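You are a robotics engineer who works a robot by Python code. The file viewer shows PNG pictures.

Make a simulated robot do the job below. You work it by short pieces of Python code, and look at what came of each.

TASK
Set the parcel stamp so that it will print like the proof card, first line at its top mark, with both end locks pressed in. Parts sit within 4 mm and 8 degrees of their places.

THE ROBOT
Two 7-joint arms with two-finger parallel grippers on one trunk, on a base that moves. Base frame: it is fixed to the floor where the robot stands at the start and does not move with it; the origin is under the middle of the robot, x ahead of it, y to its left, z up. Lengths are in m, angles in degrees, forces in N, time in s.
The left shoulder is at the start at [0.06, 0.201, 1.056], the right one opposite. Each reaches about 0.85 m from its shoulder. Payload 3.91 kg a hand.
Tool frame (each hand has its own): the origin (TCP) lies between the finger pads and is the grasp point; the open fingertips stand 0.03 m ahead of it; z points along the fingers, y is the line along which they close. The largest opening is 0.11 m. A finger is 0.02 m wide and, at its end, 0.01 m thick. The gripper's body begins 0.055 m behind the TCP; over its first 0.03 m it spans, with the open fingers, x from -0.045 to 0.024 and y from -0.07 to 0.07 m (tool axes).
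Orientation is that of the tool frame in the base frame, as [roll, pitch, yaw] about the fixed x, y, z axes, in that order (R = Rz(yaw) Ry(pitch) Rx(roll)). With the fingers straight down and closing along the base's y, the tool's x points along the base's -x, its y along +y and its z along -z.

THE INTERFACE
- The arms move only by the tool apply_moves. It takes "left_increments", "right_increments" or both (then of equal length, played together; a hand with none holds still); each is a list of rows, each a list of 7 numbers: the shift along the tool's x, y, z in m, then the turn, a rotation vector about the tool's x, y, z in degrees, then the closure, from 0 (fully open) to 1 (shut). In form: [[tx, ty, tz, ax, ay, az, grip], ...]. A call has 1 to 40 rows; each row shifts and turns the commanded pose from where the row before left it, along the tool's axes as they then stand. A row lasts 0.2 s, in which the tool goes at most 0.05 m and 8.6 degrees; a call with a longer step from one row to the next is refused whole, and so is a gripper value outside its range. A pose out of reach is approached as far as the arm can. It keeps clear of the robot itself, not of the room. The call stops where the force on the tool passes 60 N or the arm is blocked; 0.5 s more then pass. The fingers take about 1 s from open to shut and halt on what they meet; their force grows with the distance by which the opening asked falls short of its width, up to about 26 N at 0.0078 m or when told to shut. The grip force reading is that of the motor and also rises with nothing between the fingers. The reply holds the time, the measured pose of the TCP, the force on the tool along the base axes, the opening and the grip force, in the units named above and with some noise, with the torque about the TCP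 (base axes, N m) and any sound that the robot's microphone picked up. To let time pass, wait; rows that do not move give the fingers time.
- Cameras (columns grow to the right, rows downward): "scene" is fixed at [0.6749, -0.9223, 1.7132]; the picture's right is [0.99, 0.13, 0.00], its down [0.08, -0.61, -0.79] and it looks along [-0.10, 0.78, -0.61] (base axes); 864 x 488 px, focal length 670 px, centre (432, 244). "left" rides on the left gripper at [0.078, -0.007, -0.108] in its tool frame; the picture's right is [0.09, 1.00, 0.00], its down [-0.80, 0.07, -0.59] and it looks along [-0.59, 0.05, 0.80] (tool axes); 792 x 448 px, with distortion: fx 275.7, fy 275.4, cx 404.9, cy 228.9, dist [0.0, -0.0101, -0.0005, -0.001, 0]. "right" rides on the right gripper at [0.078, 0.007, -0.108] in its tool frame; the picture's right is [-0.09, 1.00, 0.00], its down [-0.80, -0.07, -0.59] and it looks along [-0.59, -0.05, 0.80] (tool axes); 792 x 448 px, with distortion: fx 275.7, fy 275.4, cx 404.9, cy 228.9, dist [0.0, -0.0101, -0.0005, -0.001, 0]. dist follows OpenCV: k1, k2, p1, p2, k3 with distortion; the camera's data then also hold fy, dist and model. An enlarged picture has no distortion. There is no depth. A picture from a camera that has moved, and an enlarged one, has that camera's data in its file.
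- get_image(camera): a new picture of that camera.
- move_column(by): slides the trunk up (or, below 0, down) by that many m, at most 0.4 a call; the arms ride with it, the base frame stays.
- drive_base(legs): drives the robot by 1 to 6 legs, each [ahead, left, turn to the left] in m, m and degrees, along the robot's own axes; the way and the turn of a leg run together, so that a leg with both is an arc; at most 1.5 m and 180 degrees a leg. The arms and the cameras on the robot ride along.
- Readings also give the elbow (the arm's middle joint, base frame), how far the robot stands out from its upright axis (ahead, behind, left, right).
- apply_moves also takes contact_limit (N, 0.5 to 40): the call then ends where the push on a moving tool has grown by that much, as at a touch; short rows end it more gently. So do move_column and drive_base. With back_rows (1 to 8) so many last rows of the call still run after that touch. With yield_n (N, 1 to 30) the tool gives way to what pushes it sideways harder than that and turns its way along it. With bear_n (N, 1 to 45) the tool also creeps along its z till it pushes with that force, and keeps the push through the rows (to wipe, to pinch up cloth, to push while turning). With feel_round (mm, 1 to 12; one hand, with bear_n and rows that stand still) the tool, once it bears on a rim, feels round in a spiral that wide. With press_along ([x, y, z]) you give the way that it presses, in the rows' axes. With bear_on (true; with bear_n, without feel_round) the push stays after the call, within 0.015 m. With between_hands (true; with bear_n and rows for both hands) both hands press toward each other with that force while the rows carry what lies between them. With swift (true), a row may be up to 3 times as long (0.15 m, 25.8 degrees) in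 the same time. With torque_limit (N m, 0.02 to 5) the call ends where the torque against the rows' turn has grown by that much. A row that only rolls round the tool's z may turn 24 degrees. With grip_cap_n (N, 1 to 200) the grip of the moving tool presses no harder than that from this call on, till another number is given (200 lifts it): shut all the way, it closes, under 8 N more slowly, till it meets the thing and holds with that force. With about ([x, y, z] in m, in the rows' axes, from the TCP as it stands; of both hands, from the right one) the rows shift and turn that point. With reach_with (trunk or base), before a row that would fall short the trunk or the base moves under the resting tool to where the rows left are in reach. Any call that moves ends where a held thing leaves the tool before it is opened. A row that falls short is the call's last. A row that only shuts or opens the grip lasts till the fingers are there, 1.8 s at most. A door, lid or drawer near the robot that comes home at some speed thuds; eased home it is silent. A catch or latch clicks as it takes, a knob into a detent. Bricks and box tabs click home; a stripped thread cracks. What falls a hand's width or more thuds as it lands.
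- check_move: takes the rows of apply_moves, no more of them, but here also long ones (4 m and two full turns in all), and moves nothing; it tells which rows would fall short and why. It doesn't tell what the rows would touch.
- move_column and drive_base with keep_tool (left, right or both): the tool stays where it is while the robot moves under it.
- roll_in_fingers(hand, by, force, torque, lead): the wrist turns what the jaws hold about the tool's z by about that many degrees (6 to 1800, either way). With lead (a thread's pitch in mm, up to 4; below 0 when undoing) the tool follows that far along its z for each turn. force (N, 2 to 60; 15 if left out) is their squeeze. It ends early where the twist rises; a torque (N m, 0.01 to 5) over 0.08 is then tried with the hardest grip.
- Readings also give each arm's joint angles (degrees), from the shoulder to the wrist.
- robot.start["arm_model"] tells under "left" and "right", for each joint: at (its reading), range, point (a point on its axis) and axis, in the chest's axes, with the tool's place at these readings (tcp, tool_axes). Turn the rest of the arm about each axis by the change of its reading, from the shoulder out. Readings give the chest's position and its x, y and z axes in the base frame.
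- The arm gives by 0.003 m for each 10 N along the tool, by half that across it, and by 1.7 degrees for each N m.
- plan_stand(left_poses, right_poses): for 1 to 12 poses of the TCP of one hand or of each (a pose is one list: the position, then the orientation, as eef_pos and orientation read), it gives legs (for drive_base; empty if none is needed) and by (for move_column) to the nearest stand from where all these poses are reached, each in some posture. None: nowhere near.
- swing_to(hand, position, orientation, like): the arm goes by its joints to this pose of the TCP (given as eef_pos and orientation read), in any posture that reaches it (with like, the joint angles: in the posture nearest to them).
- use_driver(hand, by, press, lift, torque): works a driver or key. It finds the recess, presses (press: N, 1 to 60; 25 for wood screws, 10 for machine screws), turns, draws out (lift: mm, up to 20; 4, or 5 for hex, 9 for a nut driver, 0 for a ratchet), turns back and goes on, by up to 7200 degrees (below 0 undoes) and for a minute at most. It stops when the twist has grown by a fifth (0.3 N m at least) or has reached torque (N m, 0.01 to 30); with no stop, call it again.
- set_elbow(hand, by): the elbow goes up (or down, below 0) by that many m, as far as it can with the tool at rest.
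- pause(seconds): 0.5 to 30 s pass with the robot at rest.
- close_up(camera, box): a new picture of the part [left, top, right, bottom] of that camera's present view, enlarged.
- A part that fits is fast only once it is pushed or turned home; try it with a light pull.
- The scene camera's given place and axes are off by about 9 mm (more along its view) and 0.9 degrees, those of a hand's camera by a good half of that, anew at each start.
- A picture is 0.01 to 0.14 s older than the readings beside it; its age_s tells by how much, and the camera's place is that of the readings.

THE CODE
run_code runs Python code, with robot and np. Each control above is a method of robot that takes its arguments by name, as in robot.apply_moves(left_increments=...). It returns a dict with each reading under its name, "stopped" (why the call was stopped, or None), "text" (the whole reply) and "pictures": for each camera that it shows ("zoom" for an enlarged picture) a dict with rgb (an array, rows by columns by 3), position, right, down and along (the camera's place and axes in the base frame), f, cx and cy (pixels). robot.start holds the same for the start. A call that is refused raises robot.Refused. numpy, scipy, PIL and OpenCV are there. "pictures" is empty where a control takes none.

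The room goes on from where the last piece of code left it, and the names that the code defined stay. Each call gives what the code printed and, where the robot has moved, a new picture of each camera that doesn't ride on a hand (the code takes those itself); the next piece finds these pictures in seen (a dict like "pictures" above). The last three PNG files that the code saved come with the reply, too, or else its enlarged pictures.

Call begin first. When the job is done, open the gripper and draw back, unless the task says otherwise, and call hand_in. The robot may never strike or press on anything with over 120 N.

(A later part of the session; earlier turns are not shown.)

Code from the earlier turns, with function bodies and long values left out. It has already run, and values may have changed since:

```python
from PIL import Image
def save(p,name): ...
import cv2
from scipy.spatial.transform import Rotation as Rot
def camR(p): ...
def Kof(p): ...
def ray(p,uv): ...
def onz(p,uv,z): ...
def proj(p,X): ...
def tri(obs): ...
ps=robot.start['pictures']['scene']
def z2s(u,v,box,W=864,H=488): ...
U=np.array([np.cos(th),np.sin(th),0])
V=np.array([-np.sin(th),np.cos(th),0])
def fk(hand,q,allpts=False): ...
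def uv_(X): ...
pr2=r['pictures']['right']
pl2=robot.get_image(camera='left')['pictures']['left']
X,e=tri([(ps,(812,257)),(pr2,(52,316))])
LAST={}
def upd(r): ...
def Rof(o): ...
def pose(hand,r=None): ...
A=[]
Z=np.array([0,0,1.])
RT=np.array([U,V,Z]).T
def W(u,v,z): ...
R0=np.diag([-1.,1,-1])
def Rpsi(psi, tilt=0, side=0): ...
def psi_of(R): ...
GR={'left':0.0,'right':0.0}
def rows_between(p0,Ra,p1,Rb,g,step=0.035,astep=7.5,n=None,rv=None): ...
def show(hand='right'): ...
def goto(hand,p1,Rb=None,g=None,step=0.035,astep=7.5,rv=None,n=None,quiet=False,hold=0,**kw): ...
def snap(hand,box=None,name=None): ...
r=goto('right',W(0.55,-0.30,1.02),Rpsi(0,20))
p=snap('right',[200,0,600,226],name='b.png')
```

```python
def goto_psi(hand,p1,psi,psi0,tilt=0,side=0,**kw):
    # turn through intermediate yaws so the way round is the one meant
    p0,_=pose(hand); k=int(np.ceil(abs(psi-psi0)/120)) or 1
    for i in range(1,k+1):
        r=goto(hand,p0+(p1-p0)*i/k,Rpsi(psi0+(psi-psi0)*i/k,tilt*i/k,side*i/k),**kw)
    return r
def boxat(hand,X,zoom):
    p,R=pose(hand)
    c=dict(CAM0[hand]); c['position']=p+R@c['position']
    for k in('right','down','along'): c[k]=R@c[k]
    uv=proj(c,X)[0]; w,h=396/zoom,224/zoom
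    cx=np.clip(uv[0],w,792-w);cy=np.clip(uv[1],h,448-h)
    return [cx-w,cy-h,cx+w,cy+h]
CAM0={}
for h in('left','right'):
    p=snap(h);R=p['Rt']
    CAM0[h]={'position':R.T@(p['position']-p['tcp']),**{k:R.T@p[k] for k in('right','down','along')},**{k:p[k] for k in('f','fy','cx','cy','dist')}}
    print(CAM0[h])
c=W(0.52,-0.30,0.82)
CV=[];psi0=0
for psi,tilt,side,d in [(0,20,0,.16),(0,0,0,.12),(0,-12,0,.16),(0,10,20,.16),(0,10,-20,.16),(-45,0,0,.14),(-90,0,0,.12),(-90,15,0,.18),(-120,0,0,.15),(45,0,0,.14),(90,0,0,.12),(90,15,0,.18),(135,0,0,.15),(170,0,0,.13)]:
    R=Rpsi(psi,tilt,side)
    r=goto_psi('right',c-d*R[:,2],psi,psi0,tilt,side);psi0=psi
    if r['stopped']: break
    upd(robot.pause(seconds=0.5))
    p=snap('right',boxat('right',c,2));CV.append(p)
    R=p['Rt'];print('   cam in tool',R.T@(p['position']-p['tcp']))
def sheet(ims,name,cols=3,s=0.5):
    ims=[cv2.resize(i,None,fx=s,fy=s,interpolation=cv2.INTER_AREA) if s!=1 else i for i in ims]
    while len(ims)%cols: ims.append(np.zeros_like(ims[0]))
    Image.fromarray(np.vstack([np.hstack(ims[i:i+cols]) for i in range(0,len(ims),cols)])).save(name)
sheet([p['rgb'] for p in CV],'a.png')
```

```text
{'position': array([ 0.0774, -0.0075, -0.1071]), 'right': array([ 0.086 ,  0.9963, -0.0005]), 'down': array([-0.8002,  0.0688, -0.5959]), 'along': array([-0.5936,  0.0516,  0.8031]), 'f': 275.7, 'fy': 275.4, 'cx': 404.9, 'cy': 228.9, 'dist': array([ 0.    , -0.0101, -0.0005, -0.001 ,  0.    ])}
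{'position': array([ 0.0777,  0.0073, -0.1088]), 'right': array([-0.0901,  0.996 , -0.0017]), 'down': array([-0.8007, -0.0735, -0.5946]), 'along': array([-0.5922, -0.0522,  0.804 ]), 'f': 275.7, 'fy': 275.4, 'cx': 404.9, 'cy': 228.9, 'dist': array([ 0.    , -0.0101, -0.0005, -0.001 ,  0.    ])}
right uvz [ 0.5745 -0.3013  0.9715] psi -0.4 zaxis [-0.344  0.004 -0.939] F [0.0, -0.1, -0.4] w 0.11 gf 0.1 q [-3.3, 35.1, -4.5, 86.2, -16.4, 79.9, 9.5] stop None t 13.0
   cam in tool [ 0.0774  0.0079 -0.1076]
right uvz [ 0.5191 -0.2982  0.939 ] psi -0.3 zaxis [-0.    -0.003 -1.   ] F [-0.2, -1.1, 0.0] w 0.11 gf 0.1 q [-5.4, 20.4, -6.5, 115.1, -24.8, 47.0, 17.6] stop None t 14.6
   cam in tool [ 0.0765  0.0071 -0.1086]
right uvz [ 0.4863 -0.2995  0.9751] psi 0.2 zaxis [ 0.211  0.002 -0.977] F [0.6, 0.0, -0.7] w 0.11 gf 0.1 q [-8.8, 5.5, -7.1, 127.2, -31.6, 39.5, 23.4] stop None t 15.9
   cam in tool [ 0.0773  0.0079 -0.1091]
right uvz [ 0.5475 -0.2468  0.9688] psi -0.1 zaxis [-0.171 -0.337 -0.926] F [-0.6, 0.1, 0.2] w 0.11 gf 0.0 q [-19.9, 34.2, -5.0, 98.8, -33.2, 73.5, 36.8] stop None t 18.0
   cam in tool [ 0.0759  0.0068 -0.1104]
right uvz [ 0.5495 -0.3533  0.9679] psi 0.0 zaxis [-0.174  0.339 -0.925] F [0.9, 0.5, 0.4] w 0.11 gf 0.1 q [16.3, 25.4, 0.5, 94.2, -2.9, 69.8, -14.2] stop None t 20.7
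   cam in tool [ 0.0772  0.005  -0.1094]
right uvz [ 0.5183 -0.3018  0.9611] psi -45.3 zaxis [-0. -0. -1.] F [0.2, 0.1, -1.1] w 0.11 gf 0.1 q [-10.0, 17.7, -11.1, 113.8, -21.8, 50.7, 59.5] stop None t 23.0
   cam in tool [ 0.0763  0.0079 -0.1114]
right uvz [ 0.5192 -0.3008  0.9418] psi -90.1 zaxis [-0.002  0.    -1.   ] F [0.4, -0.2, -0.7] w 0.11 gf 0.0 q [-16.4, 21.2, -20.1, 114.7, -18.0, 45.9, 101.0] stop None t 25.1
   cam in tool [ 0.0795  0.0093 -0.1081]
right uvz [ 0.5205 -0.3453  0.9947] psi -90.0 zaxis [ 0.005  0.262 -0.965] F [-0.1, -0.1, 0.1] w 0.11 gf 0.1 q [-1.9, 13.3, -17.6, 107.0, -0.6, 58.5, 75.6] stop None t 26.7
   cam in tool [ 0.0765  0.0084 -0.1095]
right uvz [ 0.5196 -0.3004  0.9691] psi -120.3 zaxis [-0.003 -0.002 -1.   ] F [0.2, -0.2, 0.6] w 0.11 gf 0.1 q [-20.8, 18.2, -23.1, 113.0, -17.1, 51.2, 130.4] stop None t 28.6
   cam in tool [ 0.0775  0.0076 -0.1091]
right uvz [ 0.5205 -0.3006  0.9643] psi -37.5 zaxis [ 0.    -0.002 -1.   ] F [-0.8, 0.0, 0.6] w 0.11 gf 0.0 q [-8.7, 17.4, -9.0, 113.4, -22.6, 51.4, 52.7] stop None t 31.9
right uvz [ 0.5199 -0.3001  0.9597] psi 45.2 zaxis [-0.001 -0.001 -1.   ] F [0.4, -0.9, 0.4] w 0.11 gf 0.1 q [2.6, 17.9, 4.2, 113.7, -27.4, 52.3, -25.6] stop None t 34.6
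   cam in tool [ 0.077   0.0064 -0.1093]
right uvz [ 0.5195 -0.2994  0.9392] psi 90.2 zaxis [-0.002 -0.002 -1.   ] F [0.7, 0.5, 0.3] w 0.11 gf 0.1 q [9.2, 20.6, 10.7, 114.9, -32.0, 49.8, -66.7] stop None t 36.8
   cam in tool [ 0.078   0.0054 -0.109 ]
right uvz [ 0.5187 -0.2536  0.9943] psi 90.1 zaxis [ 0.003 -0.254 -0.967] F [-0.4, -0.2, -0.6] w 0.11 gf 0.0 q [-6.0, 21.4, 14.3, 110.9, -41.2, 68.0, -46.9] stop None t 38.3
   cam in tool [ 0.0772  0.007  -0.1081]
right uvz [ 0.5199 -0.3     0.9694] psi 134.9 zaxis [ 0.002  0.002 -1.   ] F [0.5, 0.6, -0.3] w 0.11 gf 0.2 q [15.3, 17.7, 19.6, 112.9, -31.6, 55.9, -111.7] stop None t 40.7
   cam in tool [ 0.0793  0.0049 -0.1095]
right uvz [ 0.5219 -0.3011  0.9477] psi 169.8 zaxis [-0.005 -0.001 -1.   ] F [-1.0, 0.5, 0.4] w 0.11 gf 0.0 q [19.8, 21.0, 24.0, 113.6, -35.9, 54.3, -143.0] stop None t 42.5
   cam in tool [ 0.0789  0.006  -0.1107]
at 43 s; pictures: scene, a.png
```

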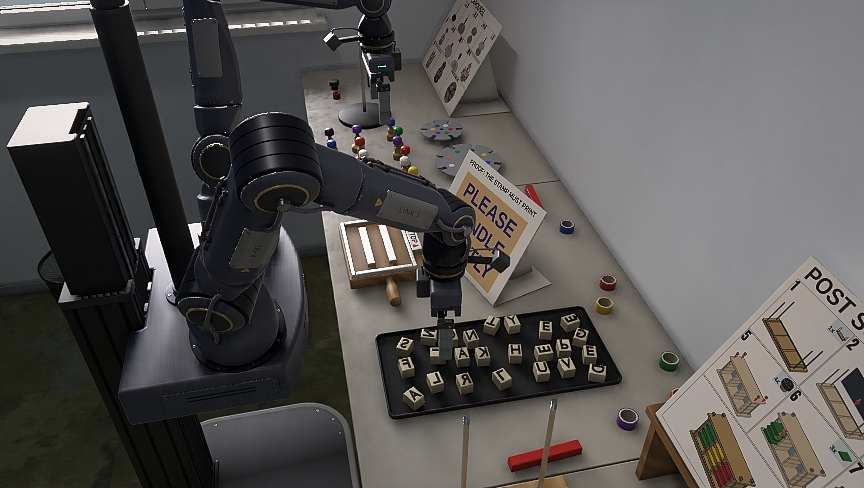

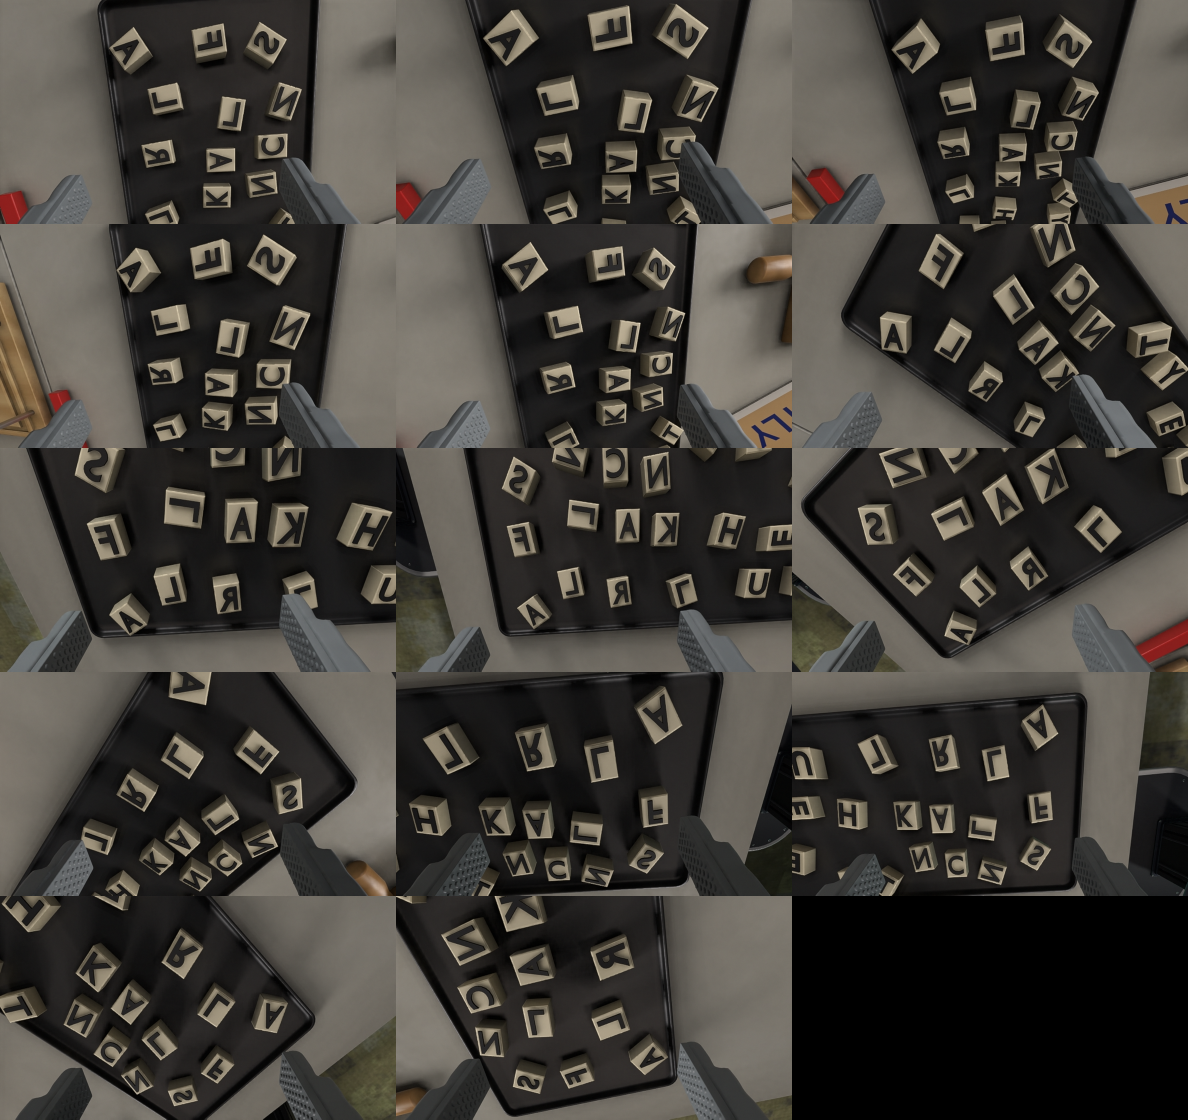

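```python
def rect(p,ur,vr,z,res=0.0005):
    # top view: picture up = +u, picture right = -v
    us=np.arange(ur[1],ur[0],-res);vs=np.arange(vr[1],vr[0],-res)
    vv,uu=np.meshgrid(vs,us)
    X=uu[...,None]*U+vv[...,None]*V+z*Z
    Xc=(X-p['position'])@camR(p)
    x=Xc[...,0]/Xc[...,2];y=Xc[...,1]/Xc[...,2]
    if 'dist' in p:
        k1,k2,p1,p2,k3=p['dist'];r2=x*x+y*y;s=1+k1*r2+k2*r2*r2
        x,y=x*s+2*p1*x*y+p2*(r2+2*x*x),y*s+p1*(r2+2*y*y)+2*p2*x*y
    mx=(x*p['f']+p['cx']).astype(np.float32);my=(y*p.get('fy',p['f'])+p['cy']).astype(np.float32)
    mx[Xc[...,2]<=0]=-1
    return cv2.remap(p['rgb'],mx,my,cv2.INTER_CUBIC)
ur=(0.42,0.66);vr=(-0.41,-0.19)
RI=[rect(p,ur,vr,0.82) for p in CV]
sheet(RI,'a.png',cols=5,s=0.7)
```

```text
at 43 s; pictures: a.png
```

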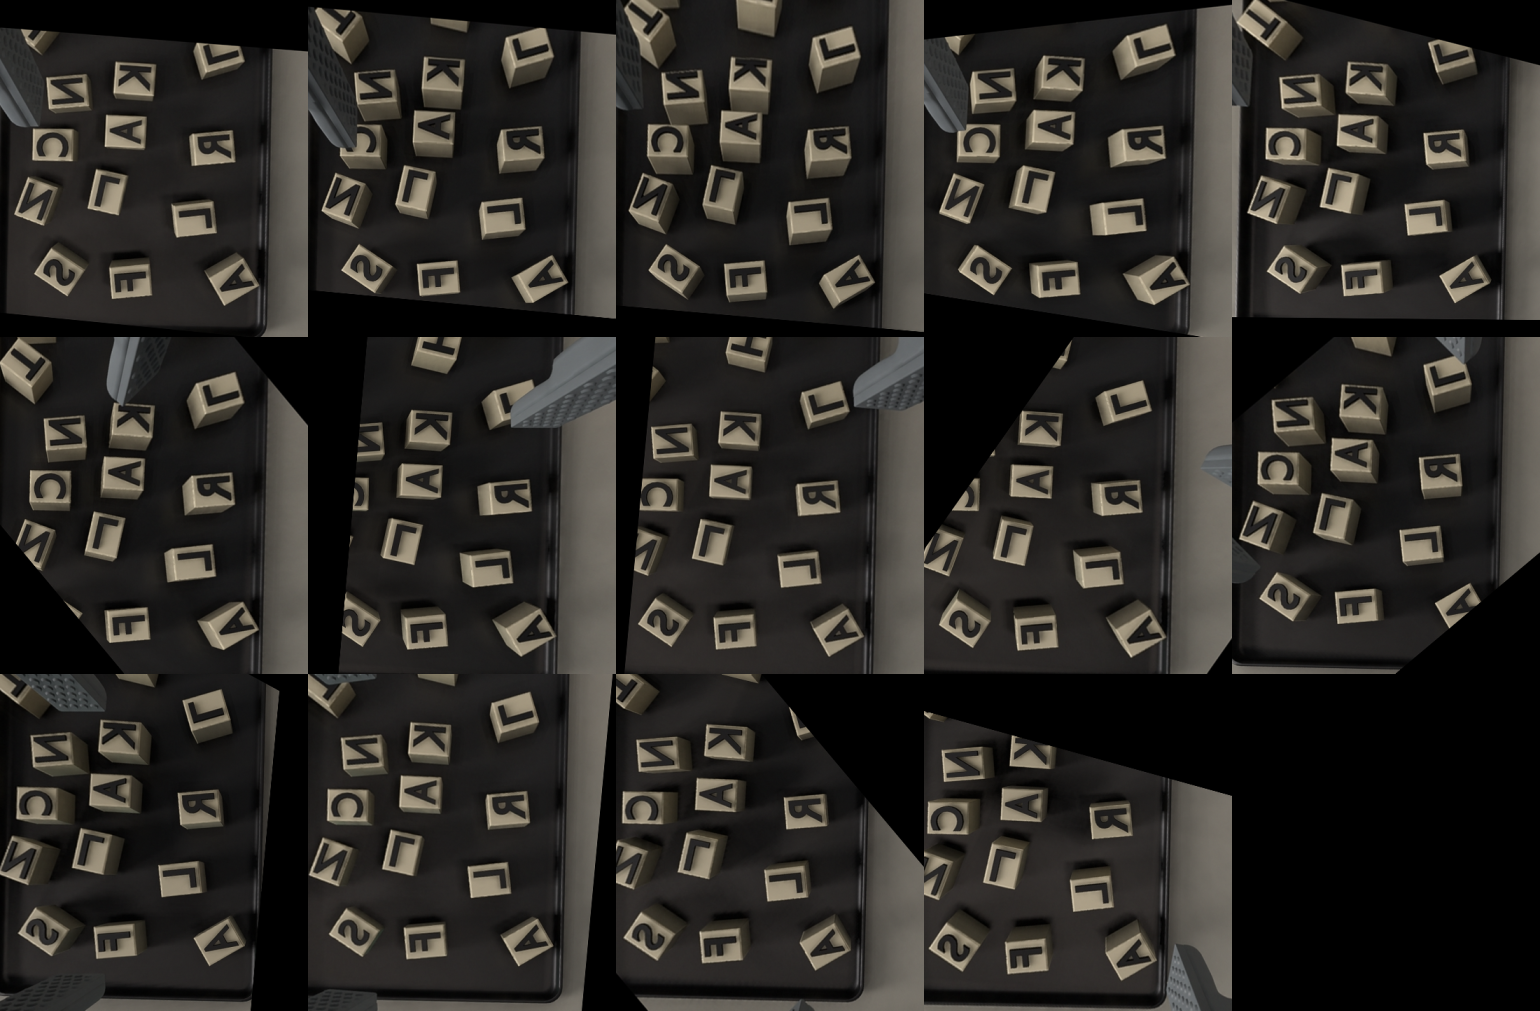

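```python
from scipy.optimize import least_squares
def gray(i): return cv2.cvtColor(i,cv2.COLOR_RGB2GRAY).astype(np.float32)
def corr(p,x):
    q=dict(p);R=camR(p);q['position']=p['position']+R@x[:3]
    R2=R@Rot.from_rotvec(x[3:6]).as_matrix();q['right'],q['down'],q['along']=R2.T
    return q
def subpix(m):
    j,i=np.unravel_index(np.argmax(m),m.shape)
    if not(0<j<m.shape[0]-1 and 0<i<m.shape[1]-1): return None
    dx=(m[j,i-1]-m[j,i+1])/(2*(m[j,i-1]-2*m[j,i]+m[j,i+1]));dy=(m[j-1,i]-m[j+1,i])/(2*(m[j-1,i]-2*m[j,i]+m[j+1,i]))
    return i+dx,j+dy,m[j,i]
res=0.00025
cen={'N2':(68,93),'K':(134,80),'C':(53,145),'A1':(125,132),'R':(212,147),'N1':(37,200),'L1':(108,191),'L2':(194,218),'S':(60,271),'F':(130,278),'A2':(231,279),'L3':(219,55)}
cen={k:np.array([ur[1]-v[1]/0.7*0.0005,vr[1]-v[0]/0.7*0.0005]) for k,v in cen.items()}
def patch(p,c,h,z): return gray(rect(p,(c[0]-h-1e-6,c[0]+h),(c[1]-h-1e-6,c[1]+h),z,res))
def match_all(views,x,z,srch,ref=0):
    obs=[]
    for k,c in cen.items():
        T=patch(corr(views[ref],x),c,0.0105,z)
        for i,p in enumerate(views):
            q=corr(p,x);I=patch(q,c,0.0105+srch,z)
            s=subpix(cv2.matchTemplate(I,T,cv2.TM_CCOEFF_NORMED))
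            if s is None or s[2]<0.8: continue
            X=W(c[0]+srch-s[1]*res,c[1]+srch-s[0]*res,z)
            uv=proj(q,X)[0]
            if 30<uv[0]<762 and 30<uv[1]<418: obs.append((k,i,uv,s[2]))
    return obs
def ba(views,obs,x0,z0):
    ks=sorted({o[0] for o in obs})
    def f(y):
        P={k:W(y[7+2*j],y[8+2*j],y[6]) for j,k in enumerate(ks)}
        Q=[corr(p,y[:6]) for p in views]
        return np.concatenate([proj(Q[i],P[k])[0]-uv for k,i,uv,s in obs])
    y=np.r_[x0,z0,np.concatenate([cen[k] for k in ks])]
    s=least_squares(f,y,loss='soft_l1',f_scale=1.0,x_scale=0.001)
    e=s.fun.reshape(-1,2)
    print('x',s.x[:3]*1000,np.degrees(s.x[3:6]),'z',s.x[6],'rms',np.sqrt((e**2).mean()),len(obs))
    for i in range(len(views)):
        m=[j for j,o in enumerate(obs) if o[1]==i]
        if m: print(i,len(m),e[m].mean(0).round(2),e[m].std(0).round(2))
    for j,k in enumerate(ks): cen[k]=s.x[7+2*j:9+2*j]
    return s.x[:6],s.x[6]
obs=match_all(CV,np.zeros(6),0.82,0.016)
xR,zl=ba(CV,obs,np.zeros(6),0.82)
obs=match_all(CV,xR,zl,0.004,ref=11)
xR,zl=ba(CV,obs,xR,zl)
```

```text
x [ 9.4059 -0.9557 -0.6156] [ 0.0451 -0.134   0.2622] z 0.8251757305129144 rms 1.301543390999574 124
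0 11 [-0.48  1.77] [0.34 0.34]
1 11 [-0.48 -0.61] [0.31 0.51]
2 11 [-1.81  1.67] [0.38 0.26]
3 11 [ 0.7  -0.85] [0.27 0.16]
4 11 [0.84 0.25] [0.32 0.42]
5 10 [-1.93 -1.3 ] [0.77 0.29]
6 8 [-0.06  3.29] [0.69 0.59]
7 10 [ 0.44 -1.14] [0.15 0.31]
8 9 [ 1.75 -0.96] [0.43 0.26]
9 10 [ 0.13 -1.41] [0.2  0.21]
10 11 [1.18 0.98] [0.23 0.26]
11 11 [-0.92  0.77] [0.34 0.39]
x [ 8.9134 -1.5689  0.2385] [-0.0097  0.1106 -0.009 ] z 0.825096303851226 rms 1.3307447698078554 151
0 11 [-0.51  1.92] [0.24 0.41]
1 10 [-0.46 -0.35] [0.27 0.45]
2 12 [-1.87  1.71] [0.35 0.33]
3 12 [ 0.72 -0.68] [0.26 0.1 ]
4 11 [0.67 0.23] [0.27 0.4 ]
5 11 [-1.85 -1.5 ] [0.58 0.2 ]
6 7 [-0.37  2.98] [0.46 0.5 ]
7 11 [ 0.19 -1.72] [0.16 0.39]
8 10 [ 1.19 -1.41] [0.25 0.43]
9 11 [-0.17 -1.1 ] [0.2  0.24]
10 12 [0.52 1.43] [0.21 0.3 ]
11 12 [-1.6   0.89] [0.43 0.49]
12 11 [2.42 0.81] [0.43 0.26]
13 10 [ 0.54 -0.93] [0.39 0.18]
at 43 s; pictures: none, as the robot has not moved
```

```python
# nominal camera in tool, averaged
def camintool(views):
    pp=np.mean([p['Rt'].T@(p['position']-p['tcp']) for p in views],0)
    RR=Rot.from_matrix([p['Rt'].T@camR(p) for p in views])
    print('spread',np.std([p['Rt'].T@(p['position']-p['tcp']) for p in views],0)*1000,np.degrees((RR*RR.mean().inv()).as_rotvec().std(0)))
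    return pp,RR.mean().as_matrix()
cp,cR=camintool(CV);print(cp,cR)
def frompose(p,t,R):
    q=dict(p);q['position']=t+R@cp;q['right'],q['down'],q['along']=(R@cR).T;return q
def mix(p,a):
    q=frompose(p,p['tcp'],p['Rt']);o=dict(p)
    o['position']=a*q['position']+(1-a)*p['position']
    o['right'],o['down'],o['along']=Rot.from_matrix([camR(q),camR(p)]).mean([a,1-a]).as_matrix().T
    return o
import io,contextlib
def ba_q(views):
    b=io.StringIO();c0=dict(cen)
    with contextlib.redirect_stdout(b): ba(views,obs,xR,zl)
    cen.update(c0);print(b.getvalue().split('\n')[0])
for a in (0.0001,0.5,0.9999): print(a);ba_q([mix(p,a) for p in CV])
chp=np.array([0.136,-0.0251,1.0559]);chR=Rot.from_matrix(np.array(LAST['chest axes']).T).as_matrix()
FV=[]
for p in CV:
    t,R=fk('right',p['q']);t=chp+chR@t;R=chR@R;FV.append(frompose(p,t,R))
    print((RT.T@(p['tcp']-t))*1000,np.degrees(RT.T@Rot.from_matrix(p['Rt']@R.T).as_rotvec()))
ba_q(FV)
```

```text
spread [1.0661 1.2625 0.998 ] [0.0712 0.066  0.0712]
[ 0.0775  0.007  -0.1093] [[-0.0881 -0.8009 -0.5923]
 [ 0.9961 -0.0705 -0.0528]
 [ 0.0006 -0.5947  0.804 ]]
0.0001
x [ 8.9082 -1.5688  0.2682] [-0.0069  0.1171 -0.0239] z 0.8250779863373867 rms 1.3303022324955154 151
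0.5
x [ 9.1504 -2.6659  3.734 ] [-0.0056 -0.0727  0.2383] z 0.8255805430990105 rms 0.7929705273077632 151
0.9999
x [10.308  -4.1323  3.6557] [-0.35   -0.7036  1.2821] z 0.8257351063819606 rms 1.3892556829388765 151
[ 2.3747 -0.3064 -0.7065] [-0.0962  0.0913  0.1274]
[ 1.0398  0.4412 -0.7584] [-0.0397  0.011  -0.0192]
[ 0.441   0.5889 -1.1598] [-0.0002  0.1103  0.1541]
[ 0.3068  1.1339 -1.3635] [-0.0215  0.0503 -0.0493]
[ 1.9126  1.4906 -1.232 ] [-0.0185  0.1417 -0.0477]
[ 0.5394  0.4477 -1.5889] [-0.121   0.1068 -0.1381]
[-0.1463 -0.4551 -0.2806] [-0.0544  0.0927 -0.0927]
[ 0.8016  0.8577 -0.4505] [-0.0176 -0.025   0.0561]
[ 0.7112  0.7933 -0.0088] [-0.0062  0.0502 -0.0546]
[ 1.5654  0.3107 -0.8378] [-0.0387  0.0265  0.1357]
[ 1.3488  0.3495 -1.1351] [ 0.0188 -0.0298 -0.121 ]
[ 1.3646 -0.1994 -1.1721] [-0.1948  0.2004 -0.0244]
[-0.0066  0.58   -0.8457] [-0.0263  0.0222  0.1323]
[ 1.1072  0.0165 -2.0388] [-0.012  -0.0205  0.0427]
x [ 7.6302 -0.3414 -0.3264] [0.1174 0.1049 0.6937] z 0.8281278411625257 rms 0.575973504073157 151
at 43 s; pictures: none, as the robot has not moved
```

```python
OFF={'right':RT@np.array([0.95,0.43,-0.97])*1e-3,'left':np.zeros(3)}
CH={'p':chp,'R':chR}
CAMT={'right':(cp,cR),'left':(CAM0['left']['position']*0+np.array([0.078,-0.007,-0.1085]),camR(CAM0['left']))}
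def fkw(hand,q):
    t,R=fk(hand,q);return CH['p']+CH['R']@t+OFF[hand],CH['R']@R
def fuse(p,wf=0.6):
    h=p['hand'];c_p,c_R=CAMT[h]
    t1,R1=fkw(h,p['q']);t2,R2=p['tcp'],p['Rt'];R3=camR(p)@c_R.T;t3=p['position']-R3@c_p
    w=[wf,(1-wf)/2,(1-wf)/2]
    t=w[0]*t1+w[1]*t2+w[2]*t3;R=Rot.from_matrix([R1,R2,R3]).mean(w).as_matrix()
    q=dict(p);q['position']=t+R@c_p;q['right'],q['down'],q['along']=(R@c_R).T;q['tcp']=t;q['Rt']=R
    return q
for wf in (0.4,0.6,0.8): print(wf);ba_q([fuse(p,wf) for p in CV])
CVf=[fuse(p) for p in CV]
xR,zl=ba(CVf,obs,xR,zl)
XC={'right':xR,'left':np.zeros(6)}
def cal(p): return corr(fuse(p),XC[p['hand']])
goto_psi('right',W(0.47,-0.2,1.0),60,170)
goto('right',W(0.47,-0.05,1.0),Rpsi(0,0))
goto('left',W(0.42,0.36,1.13),Rpsi(0,0))
c=W(0.46,0.072,0.82)
R=Rpsi(0,12);goto('right',c-0.13*R[:,2],R);upd(robot.pause(seconds=0.5))
SV=[snap('right',boxat('right',c,2),'a.png')]
```

```text
0.4
x [ 8.6176 -1.8732  2.6431] [ 0.0498 -0.0493  0.4983] z 0.8261809418766932 rms 0.5707925136691431 151
0.6
x [ 8.3131 -1.374   1.7358] [ 0.0759 -0.0083  0.5772] z 0.8264861280147862 rms 0.5175094060977226 151
0.8
x [ 7.9758 -0.8557  0.7128] [0.0982 0.0483 0.6338] z 0.826808721142533 rms 0.5199062639048371 151
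x [ 8.3131 -1.374   1.7358] [ 0.0759 -0.0083  0.5772] z 0.8264861280147862 rms 0.5175094060977226 151
0 11 [0.79 0.21] [0.14 0.12]
1 10 [-0.08 -1.05] [0.24 0.33]
2 12 [-1.09  0.64] [0.4  0.21]
3 12 [ 0.46 -0.01] [0.2  0.18]
4 11 [-0.36 -0.27] [0.19 0.26]
5 11 [-0.55  0.14] [0.17 0.22]
6 7 [0.15 0.15] [0.21 0.22]
7 11 [ 0.38 -0.59] [0.1  0.15]
8 10 [0.39 0.35] [0.3  0.24]
9 11 [ 0.24 -0.27] [0.22 0.26]
10 12 [-0.25  0.45] [0.12 0.29]
11 12 [-0.16 -0.17] [0.06 0.1 ]
12 11 [0.45 0.46] [0.24 0.14]
13 10 [-0.4  -0.29] [0.25 0.26]
right uvz [ 0.4689 -0.2007  1.0026] psi 60.0 zaxis [ 0.002 -0.001 -1.   ] F [0.4, -0.4, -0.4] w 0.11 gf 0.0 q [-8.4, 13.5, 15.0, 118.8, -25.8, 59.0, -20.6] stop None t 46.5
right uvz [ 0.4684 -0.0513  1.0018] psi -0.0 zaxis [-0.005  0.002 -1.   ] F [0.3, 0.1, 0.1] w 0.11 gf 0.1 q [-34.0, 30.0, 9.1, 106.3, -22.1, 59.9, 56.9] stop None t 49.3
left uvz [0.4219 0.3604 1.1293] psi -0.0 zaxis [ 0.002 -0.002 -1.   ] F [0.0, 0.2, 0.7] w 0.11 gf 0.0 q [4.9, -7.5, -17.4, 96.6, -20.8, 83.0, -21.8] stop None t 51.7
right uvz [0.4888 0.0745 0.9447] psi -0.0 zaxis [-0.206 -0.005 -0.978] F [0.2, -0.8, 0.6] w 0.11 gf 0.0 q [-36.9, 56.0, 12.8, 80.3, -16.7, 68.5, 58.4] stop None t 53.0
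at 53 s; pictures: scene, a.png
```

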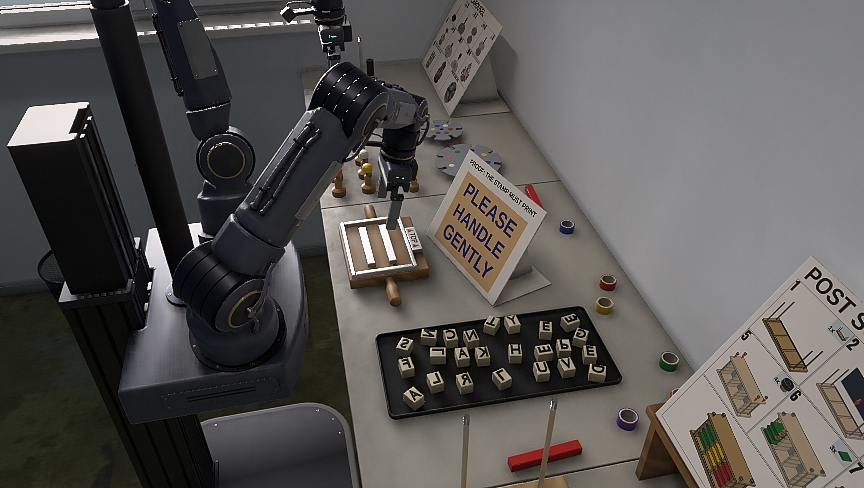

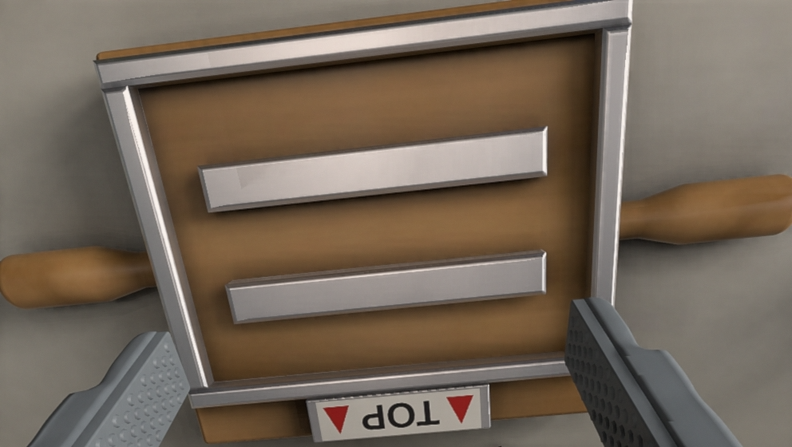

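```python
for psi,tilt,d,psi0,dv in [(90,10,0.13,0,0),(90,0,0.07,90,-0.05),(0,0,0.12,90,0),(-90,10,0.13,0,0),(-90,0,0.07,-90,0.04)]:
    R=Rpsi(psi,tilt);cc=c+V*dv
    r=goto_psi('right',cc-d*R[:,2],psi,psi0,tilt);upd(robot.pause(seconds=0.5))
    SV.append(snap('right',boxat('right',cc,1.6 if d>0.1 else 2)))
sheet([p['rgb'] for p in SV],'a.png',cols=2,s=1)
sheet([rect(cal(p),(0.37,0.56),(-0.05,0.19),0.825,0.0004) for p in SV],'b.png',cols=3,s=1)
```

```text
right uvz [0.4592 0.0951 0.9485] psi 90.4 zaxis [-0.002 -0.169 -0.986] F [0.6, -0.1, -0.1] w 0.11 gf 0.0 q [-38.0, 60.2, 27.8, 81.2, -40.1, 76.1, -9.3] stop None t 56.2
right uvz [0.4628 0.0219 0.89  ] psi 90.1 zaxis [-0.002 -0.002 -1.   ] F [0.8, -0.3, 0.3] w 0.11 gf 0.0 q [-25.6, 53.5, 25.9, 102.8, -45.5, 52.9, -8.6] stop None t 57.8
right uvz [0.4584 0.0713 0.9383] psi -0.2 zaxis [ 0.003  0.002 -1.   ] F [0.4, 0.5, -1.4] w 0.11 gf 0.0 q [-45.1, 50.2, 8.6, 93.4, -23.4, 55.2, 68.9] stop None t 61.3
right uvz [0.46   0.0498 0.95  ] psi -90.0 zaxis [ 0.005  0.172 -0.985] F [0.2, -0.6, 0.6] w 0.11 gf 0.0 q [-54.3, 42.8, -10.5, 102.6, 0.0, 42.1, 136.5] stop None t 64.8
right uvz [0.4592 0.1122 0.8895] psi -90.0 zaxis [-0.003 -0.005 -1.   ] F [0.0, -0.6, 0.3] w 0.11 gf 0.1 q [-61.1, 60.9, -12.8, 86.7, -0.9, 49.3, 144.6] stop None t 66.3
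at 67 s; pictures: scene, a.png, b.png
```

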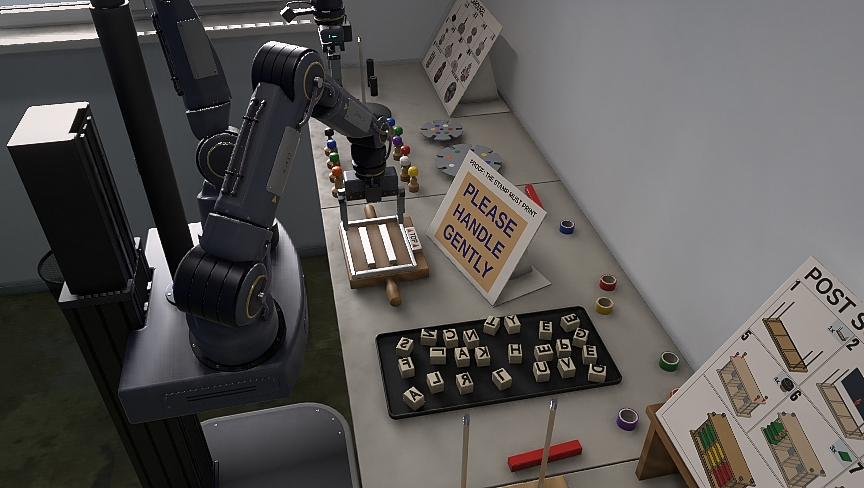

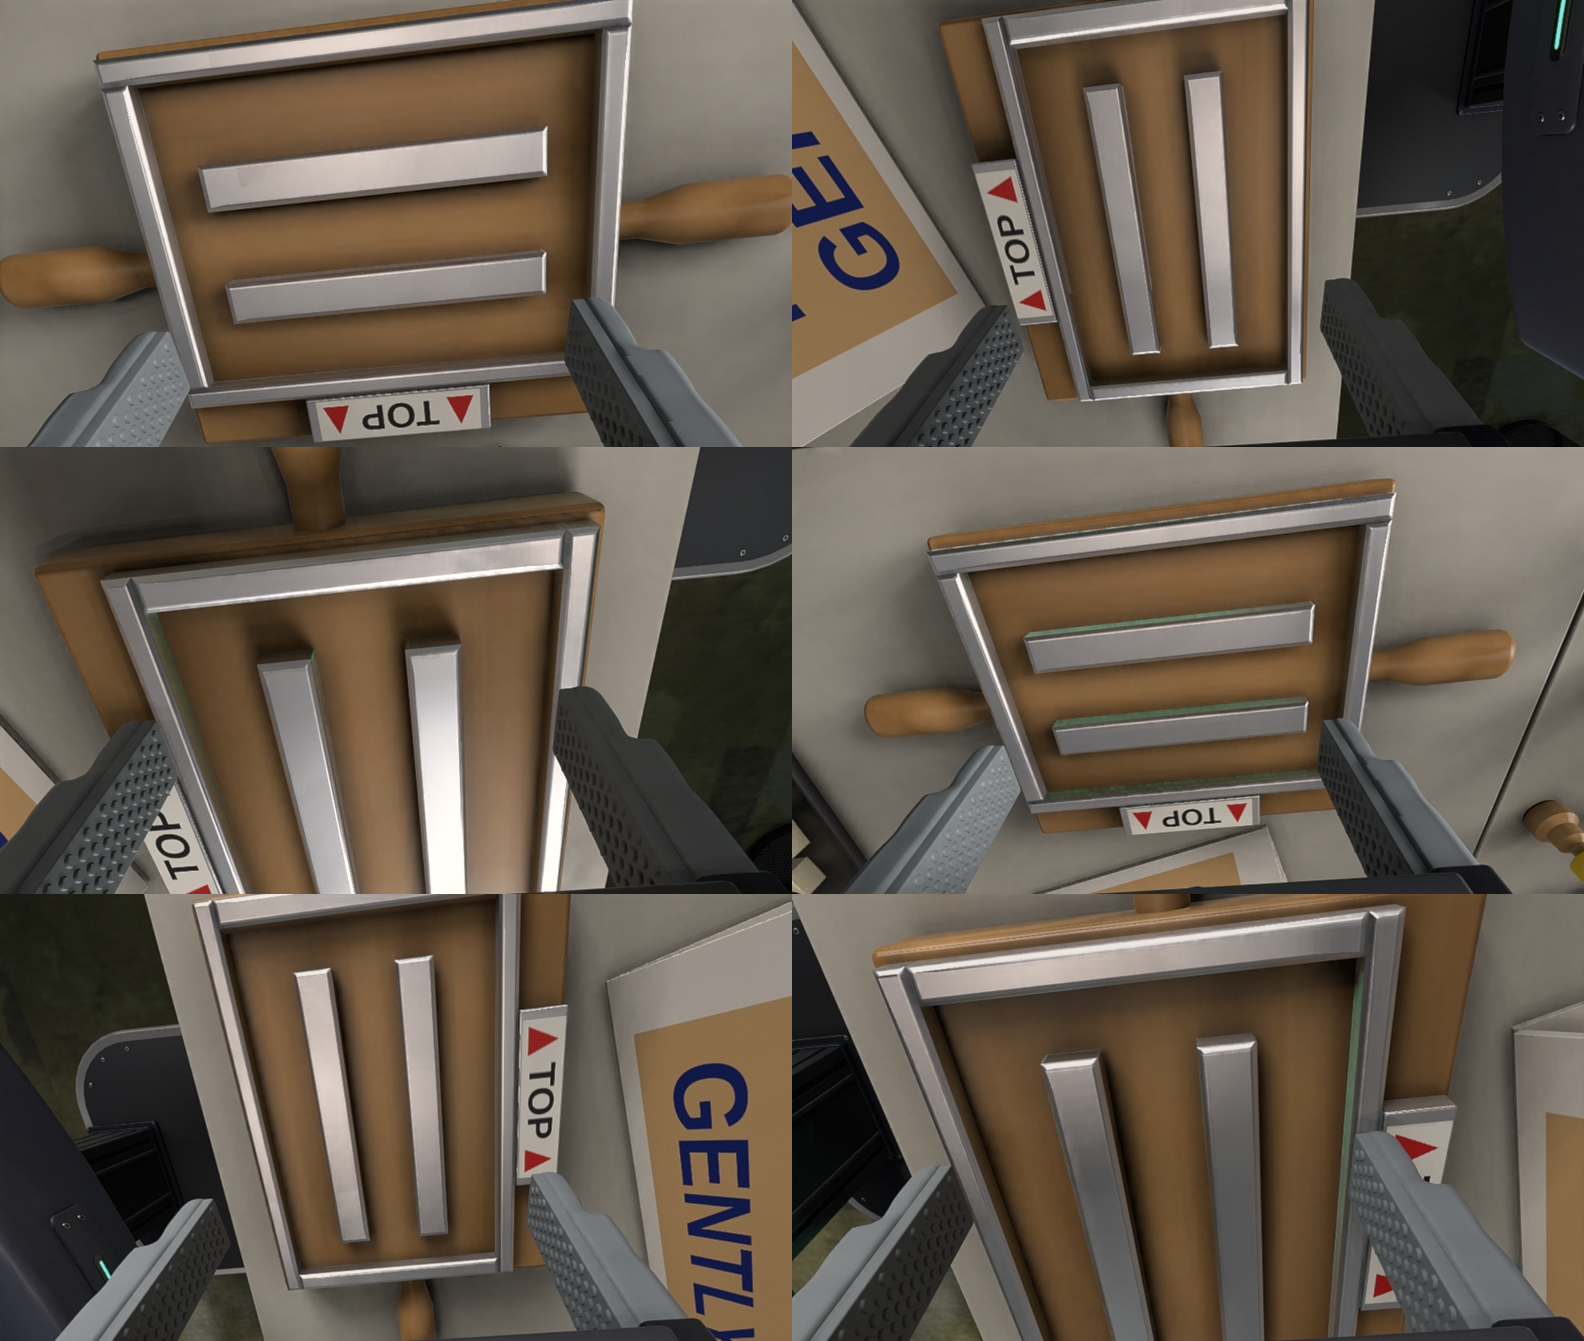

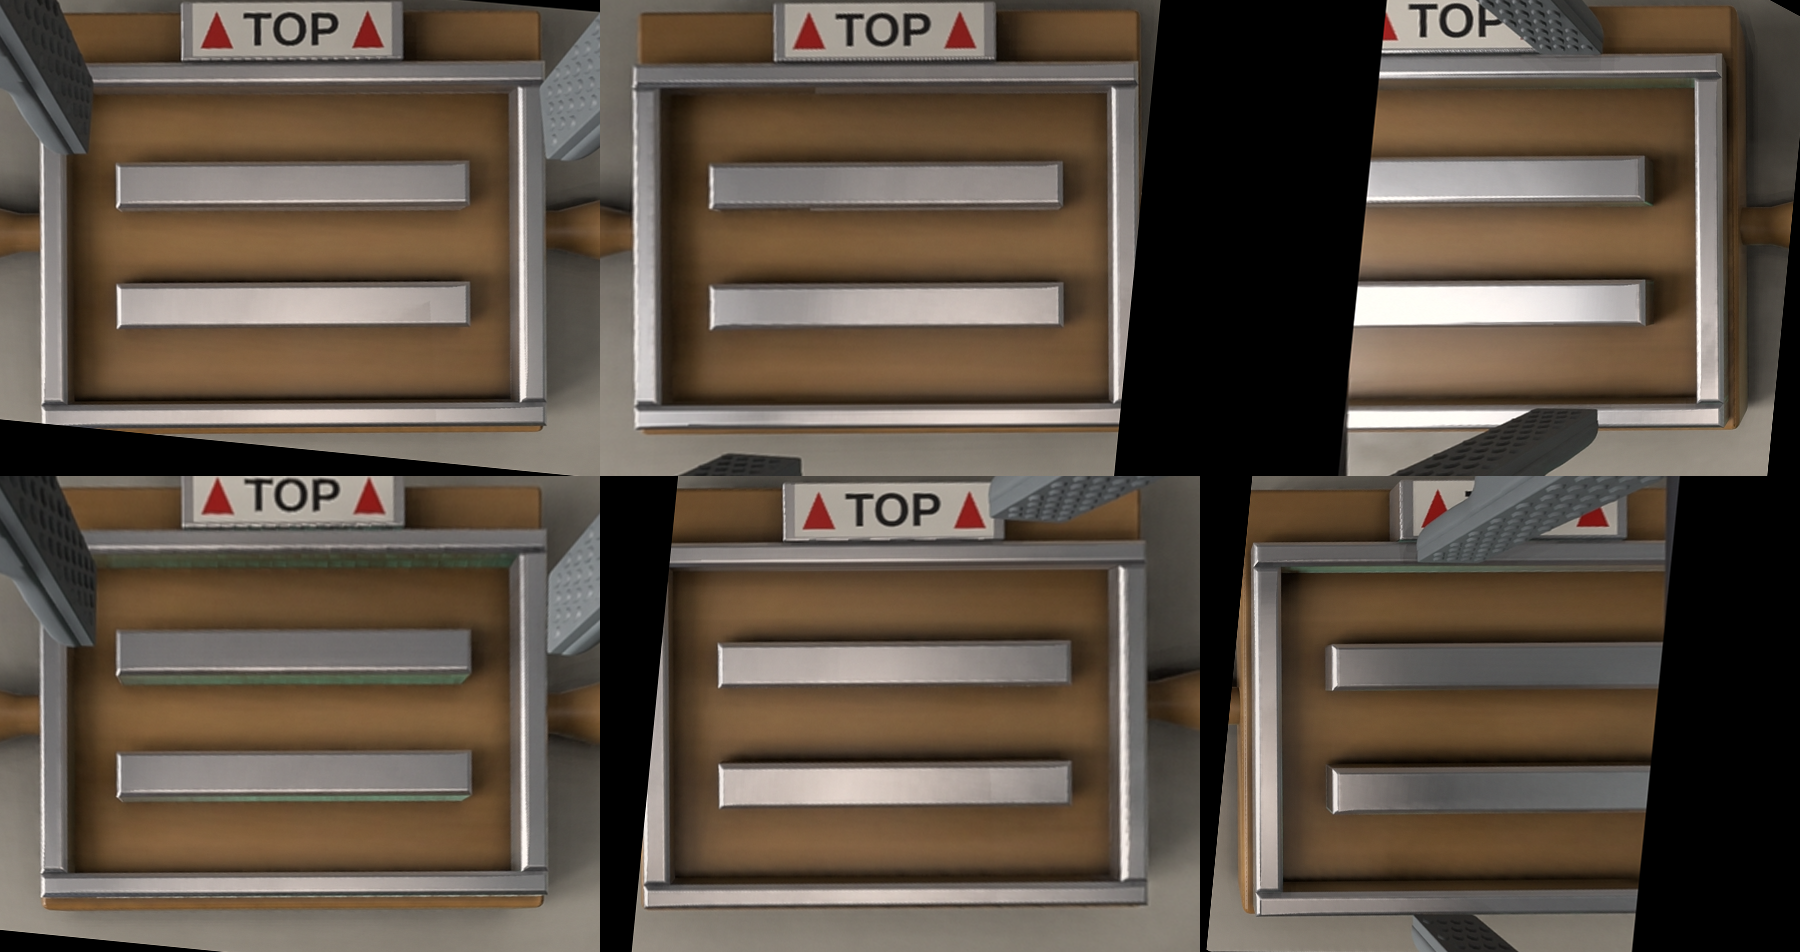

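```python
SC=[cal(p) for p in SV]
def align(views,c,h,z,ref=0,srch=0.006,edge=True):
    def pt(p,hh):
        I=gray(rect(p,(c[0]-hh[0]-1e-6,c[0]+hh[0]),(c[1]-hh[1]-1e-6,c[1]+hh[1]),z,res));return I
    T=pt(views[ref],h);ob=[]
    for p in views:
        s=subpix(cv2.matchTemplate(pt(p,(h[0]+srch,h[1]+srch)),T,cv2.TM_CCOEFF_NORMED))
        if s is None or s[2]<0.7: continue
        ob.append((p,proj(p,W(c[0]+srch-s[1]*res,c[1]+srch-s[0]*res,z))[0]))
    X,e=tri(ob);return uv_(X),e
print('TOP text',align([SC[i] for i in (0,1,3,4)],(0.548,0.073),(0.007,0.02),0.829))
for c_ in [(0.486,0.141),(0.438,0.141),(0.486,0.004),(0.438,0.004)]:
    print(align(SC,c_,(0.012,0.008),0.829))
ims=[rect(SC[i],(0.38,0.545),(-0.04,0.185),0.829,0.00025) for i in (0,1,4,3)]
sheet(ims,'a.png',cols=2,s=1)
```

```text
TOP text (array([0.5441, 0.0736, 0.8376]), [array([0. , 0.3]), array([-0. , -0.5]), array([0.8, 0. ]), array([-0.3,  0.5])])
(array([0.4844, 0.1392, 0.8369]), [array([-0.,  0.]), array([ 0.3, -0.2]), array([ 0.6, -0.1]), array([-0.8,  0.5]), array([2., 0.])])
(array([0.4379, 0.1392, 0.8371]), [array([-0.1, -0.1]), array([ 0.3, -0.1]), array([ 0.8, -0.1]), array([-0.9,  0.4]), array([2.4, 0.2])])
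(array([0.486 , 0.0046, 0.8282]), [array([ 1.8, -0.6]), array([-0.5, -3. ]), array([ 1.4, -4.4]), array([ 1.1, -2.1]), array([3.4, 5.8])])
(array([0.4381, 0.0066, 0.8362]), [array([0.2, 0.4]), array([-0.3, -0.7]), array([ 0.7, -0. ]), array([-0.5,  0.2])])
at 67 s; pictures: a.png
```

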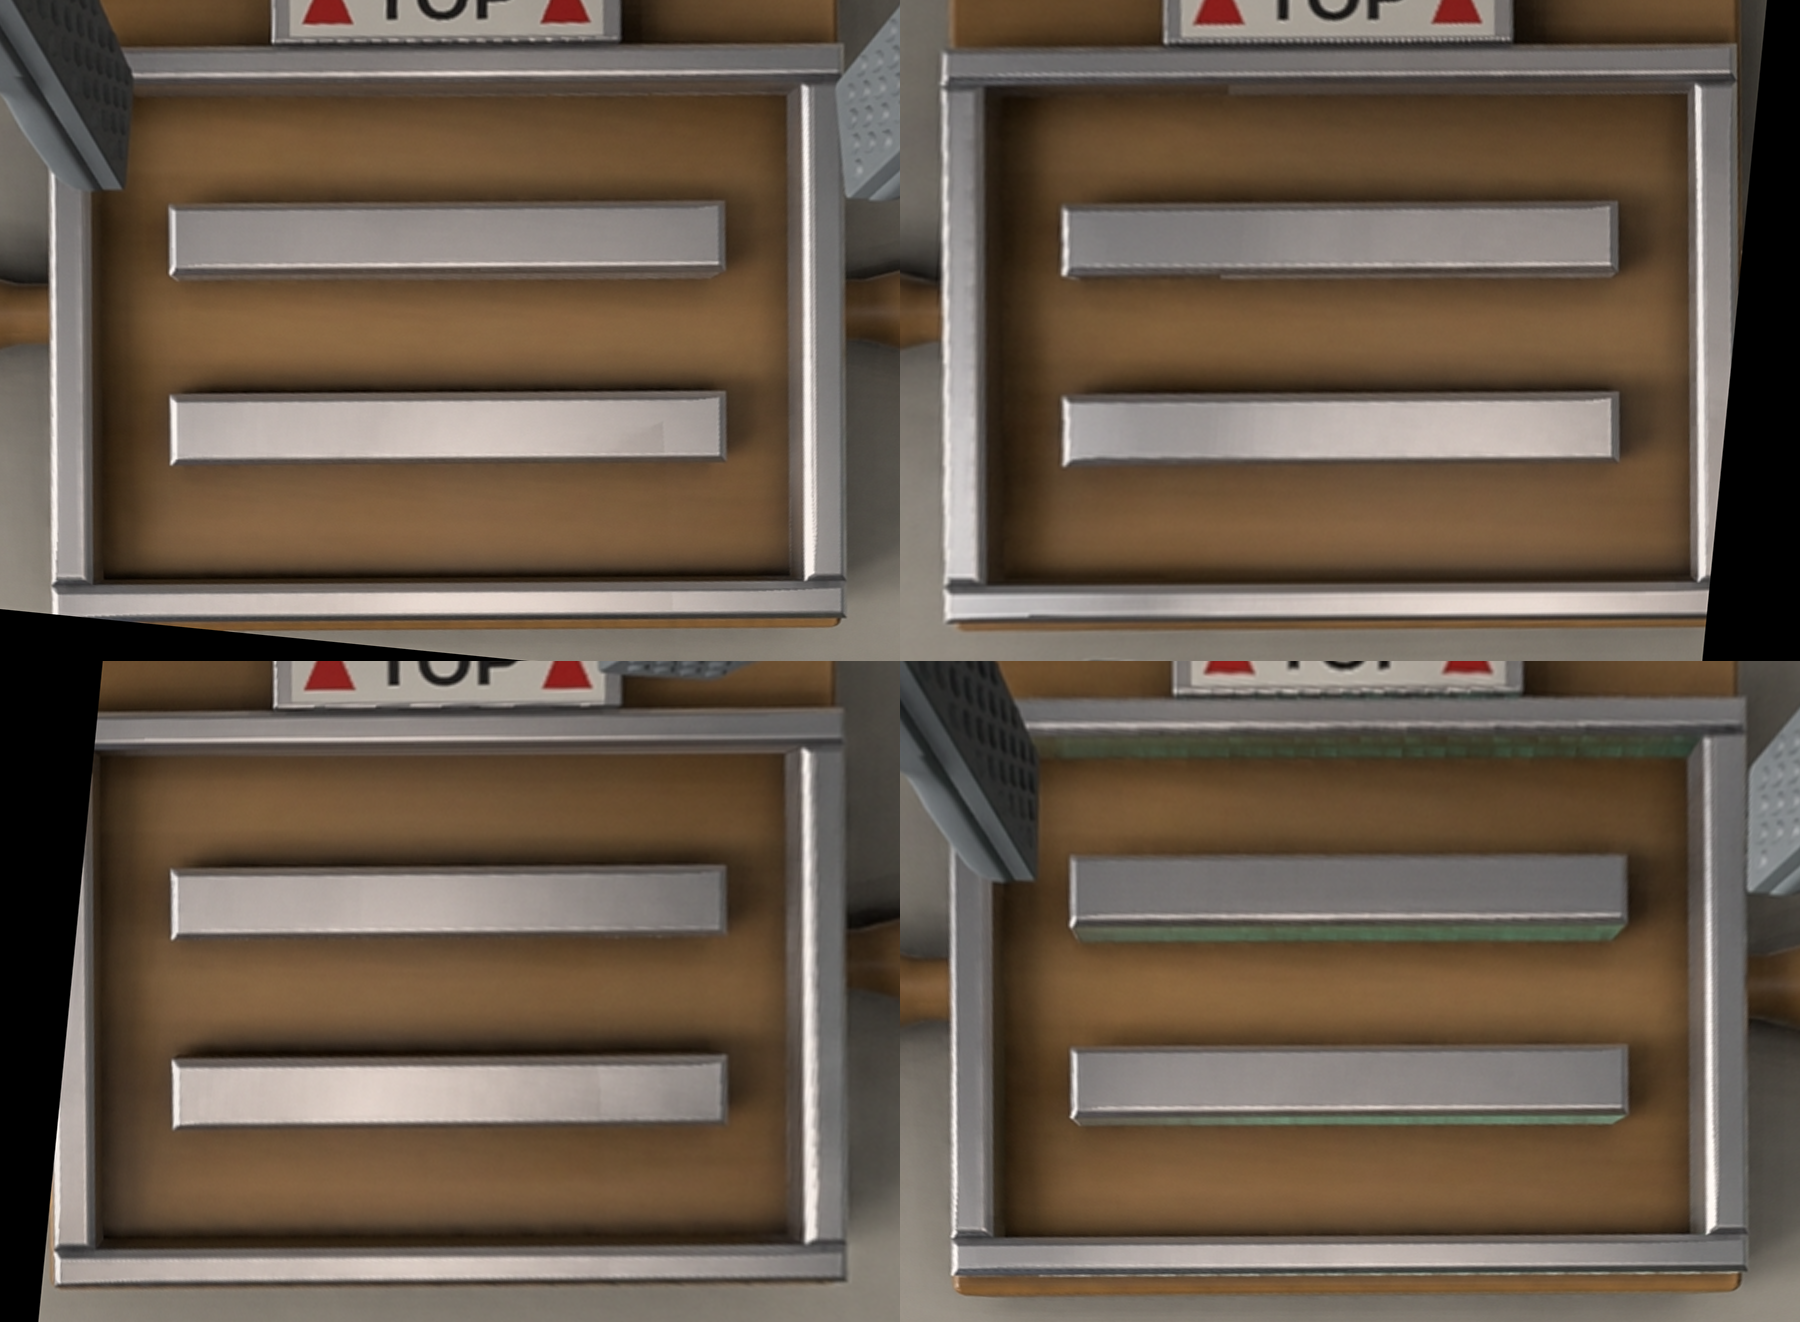

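```python
def grid(im,ur,vr,res,step=0.01):
    im=im.copy()
    for u in np.arange(np.ceil(ur[0]/step)*step,ur[1],step):
        y=int(round((ur[1]-u)/res));cv2.line(im,(0,y),(12,y),(255,255,0),1);cv2.putText(im,'%d'%round(u*1000),(14,y+4),0,0.4,(255,255,0),1)
    for v in np.arange(np.ceil(vr[0]/step)*step,vr[1],step):
        x=int(round((vr[1]-v)/res));cv2.line(im,(x,0),(x,12),(255,255,0),1);cv2.putText(im,'%d'%round(v*1000),(x-12,24),0,0.4,(255,255,0),1)
    return im
ur=(0.38,0.545);vr=(-0.04,0.185)
ims=[grid(rect(SC[i],ur,vr,0.836,0.00025),ur,vr,0.00025) for i in (0,1,4,3)]
sheet(ims,'a.png',cols=2,s=1)
import matplotlib;matplotlib.use('Agg');import matplotlib.pyplot as plt
fig,ax=plt.subplots(4,1,figsize=(18,14))
for i in range(6):
    for j,v0 in enumerate((0.02,0.12)):
        I=gray(rect(SC[i],ur,(v0-0.005,v0+0.005),0.836,0.0001)).mean(1);ax[j].plot(1000*(ur[1]-np.arange(len(I))*0.0001),I,label=str(i))
    for j,u0 in enumerate((0.438,0.485)):
        I=gray(rect(SC[i],(u0-0.004,u0+0.004),vr,0.836,0.0001)).mean(0);ax[2+j].plot(1000*(vr[1]-np.arange(len(I))*0.0001),I,label=str(i))
for a in ax: a.legend();a.xaxis.set_major_locator(plt.MultipleLocator(5));a.grid()
plt.tight_layout();plt.savefig('b.png')
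```

```text
Traceback (most recent call last):
  File "code18", line 12, in <module>
    import matplotlib;matplotlib.use('Agg');import matplotlib.pyplot as plt
    ^^^^^^^^^^^^^^^^^
ModuleNotFoundError: No module named 'matplotlib'
at 67 s; pictures: a.png
```

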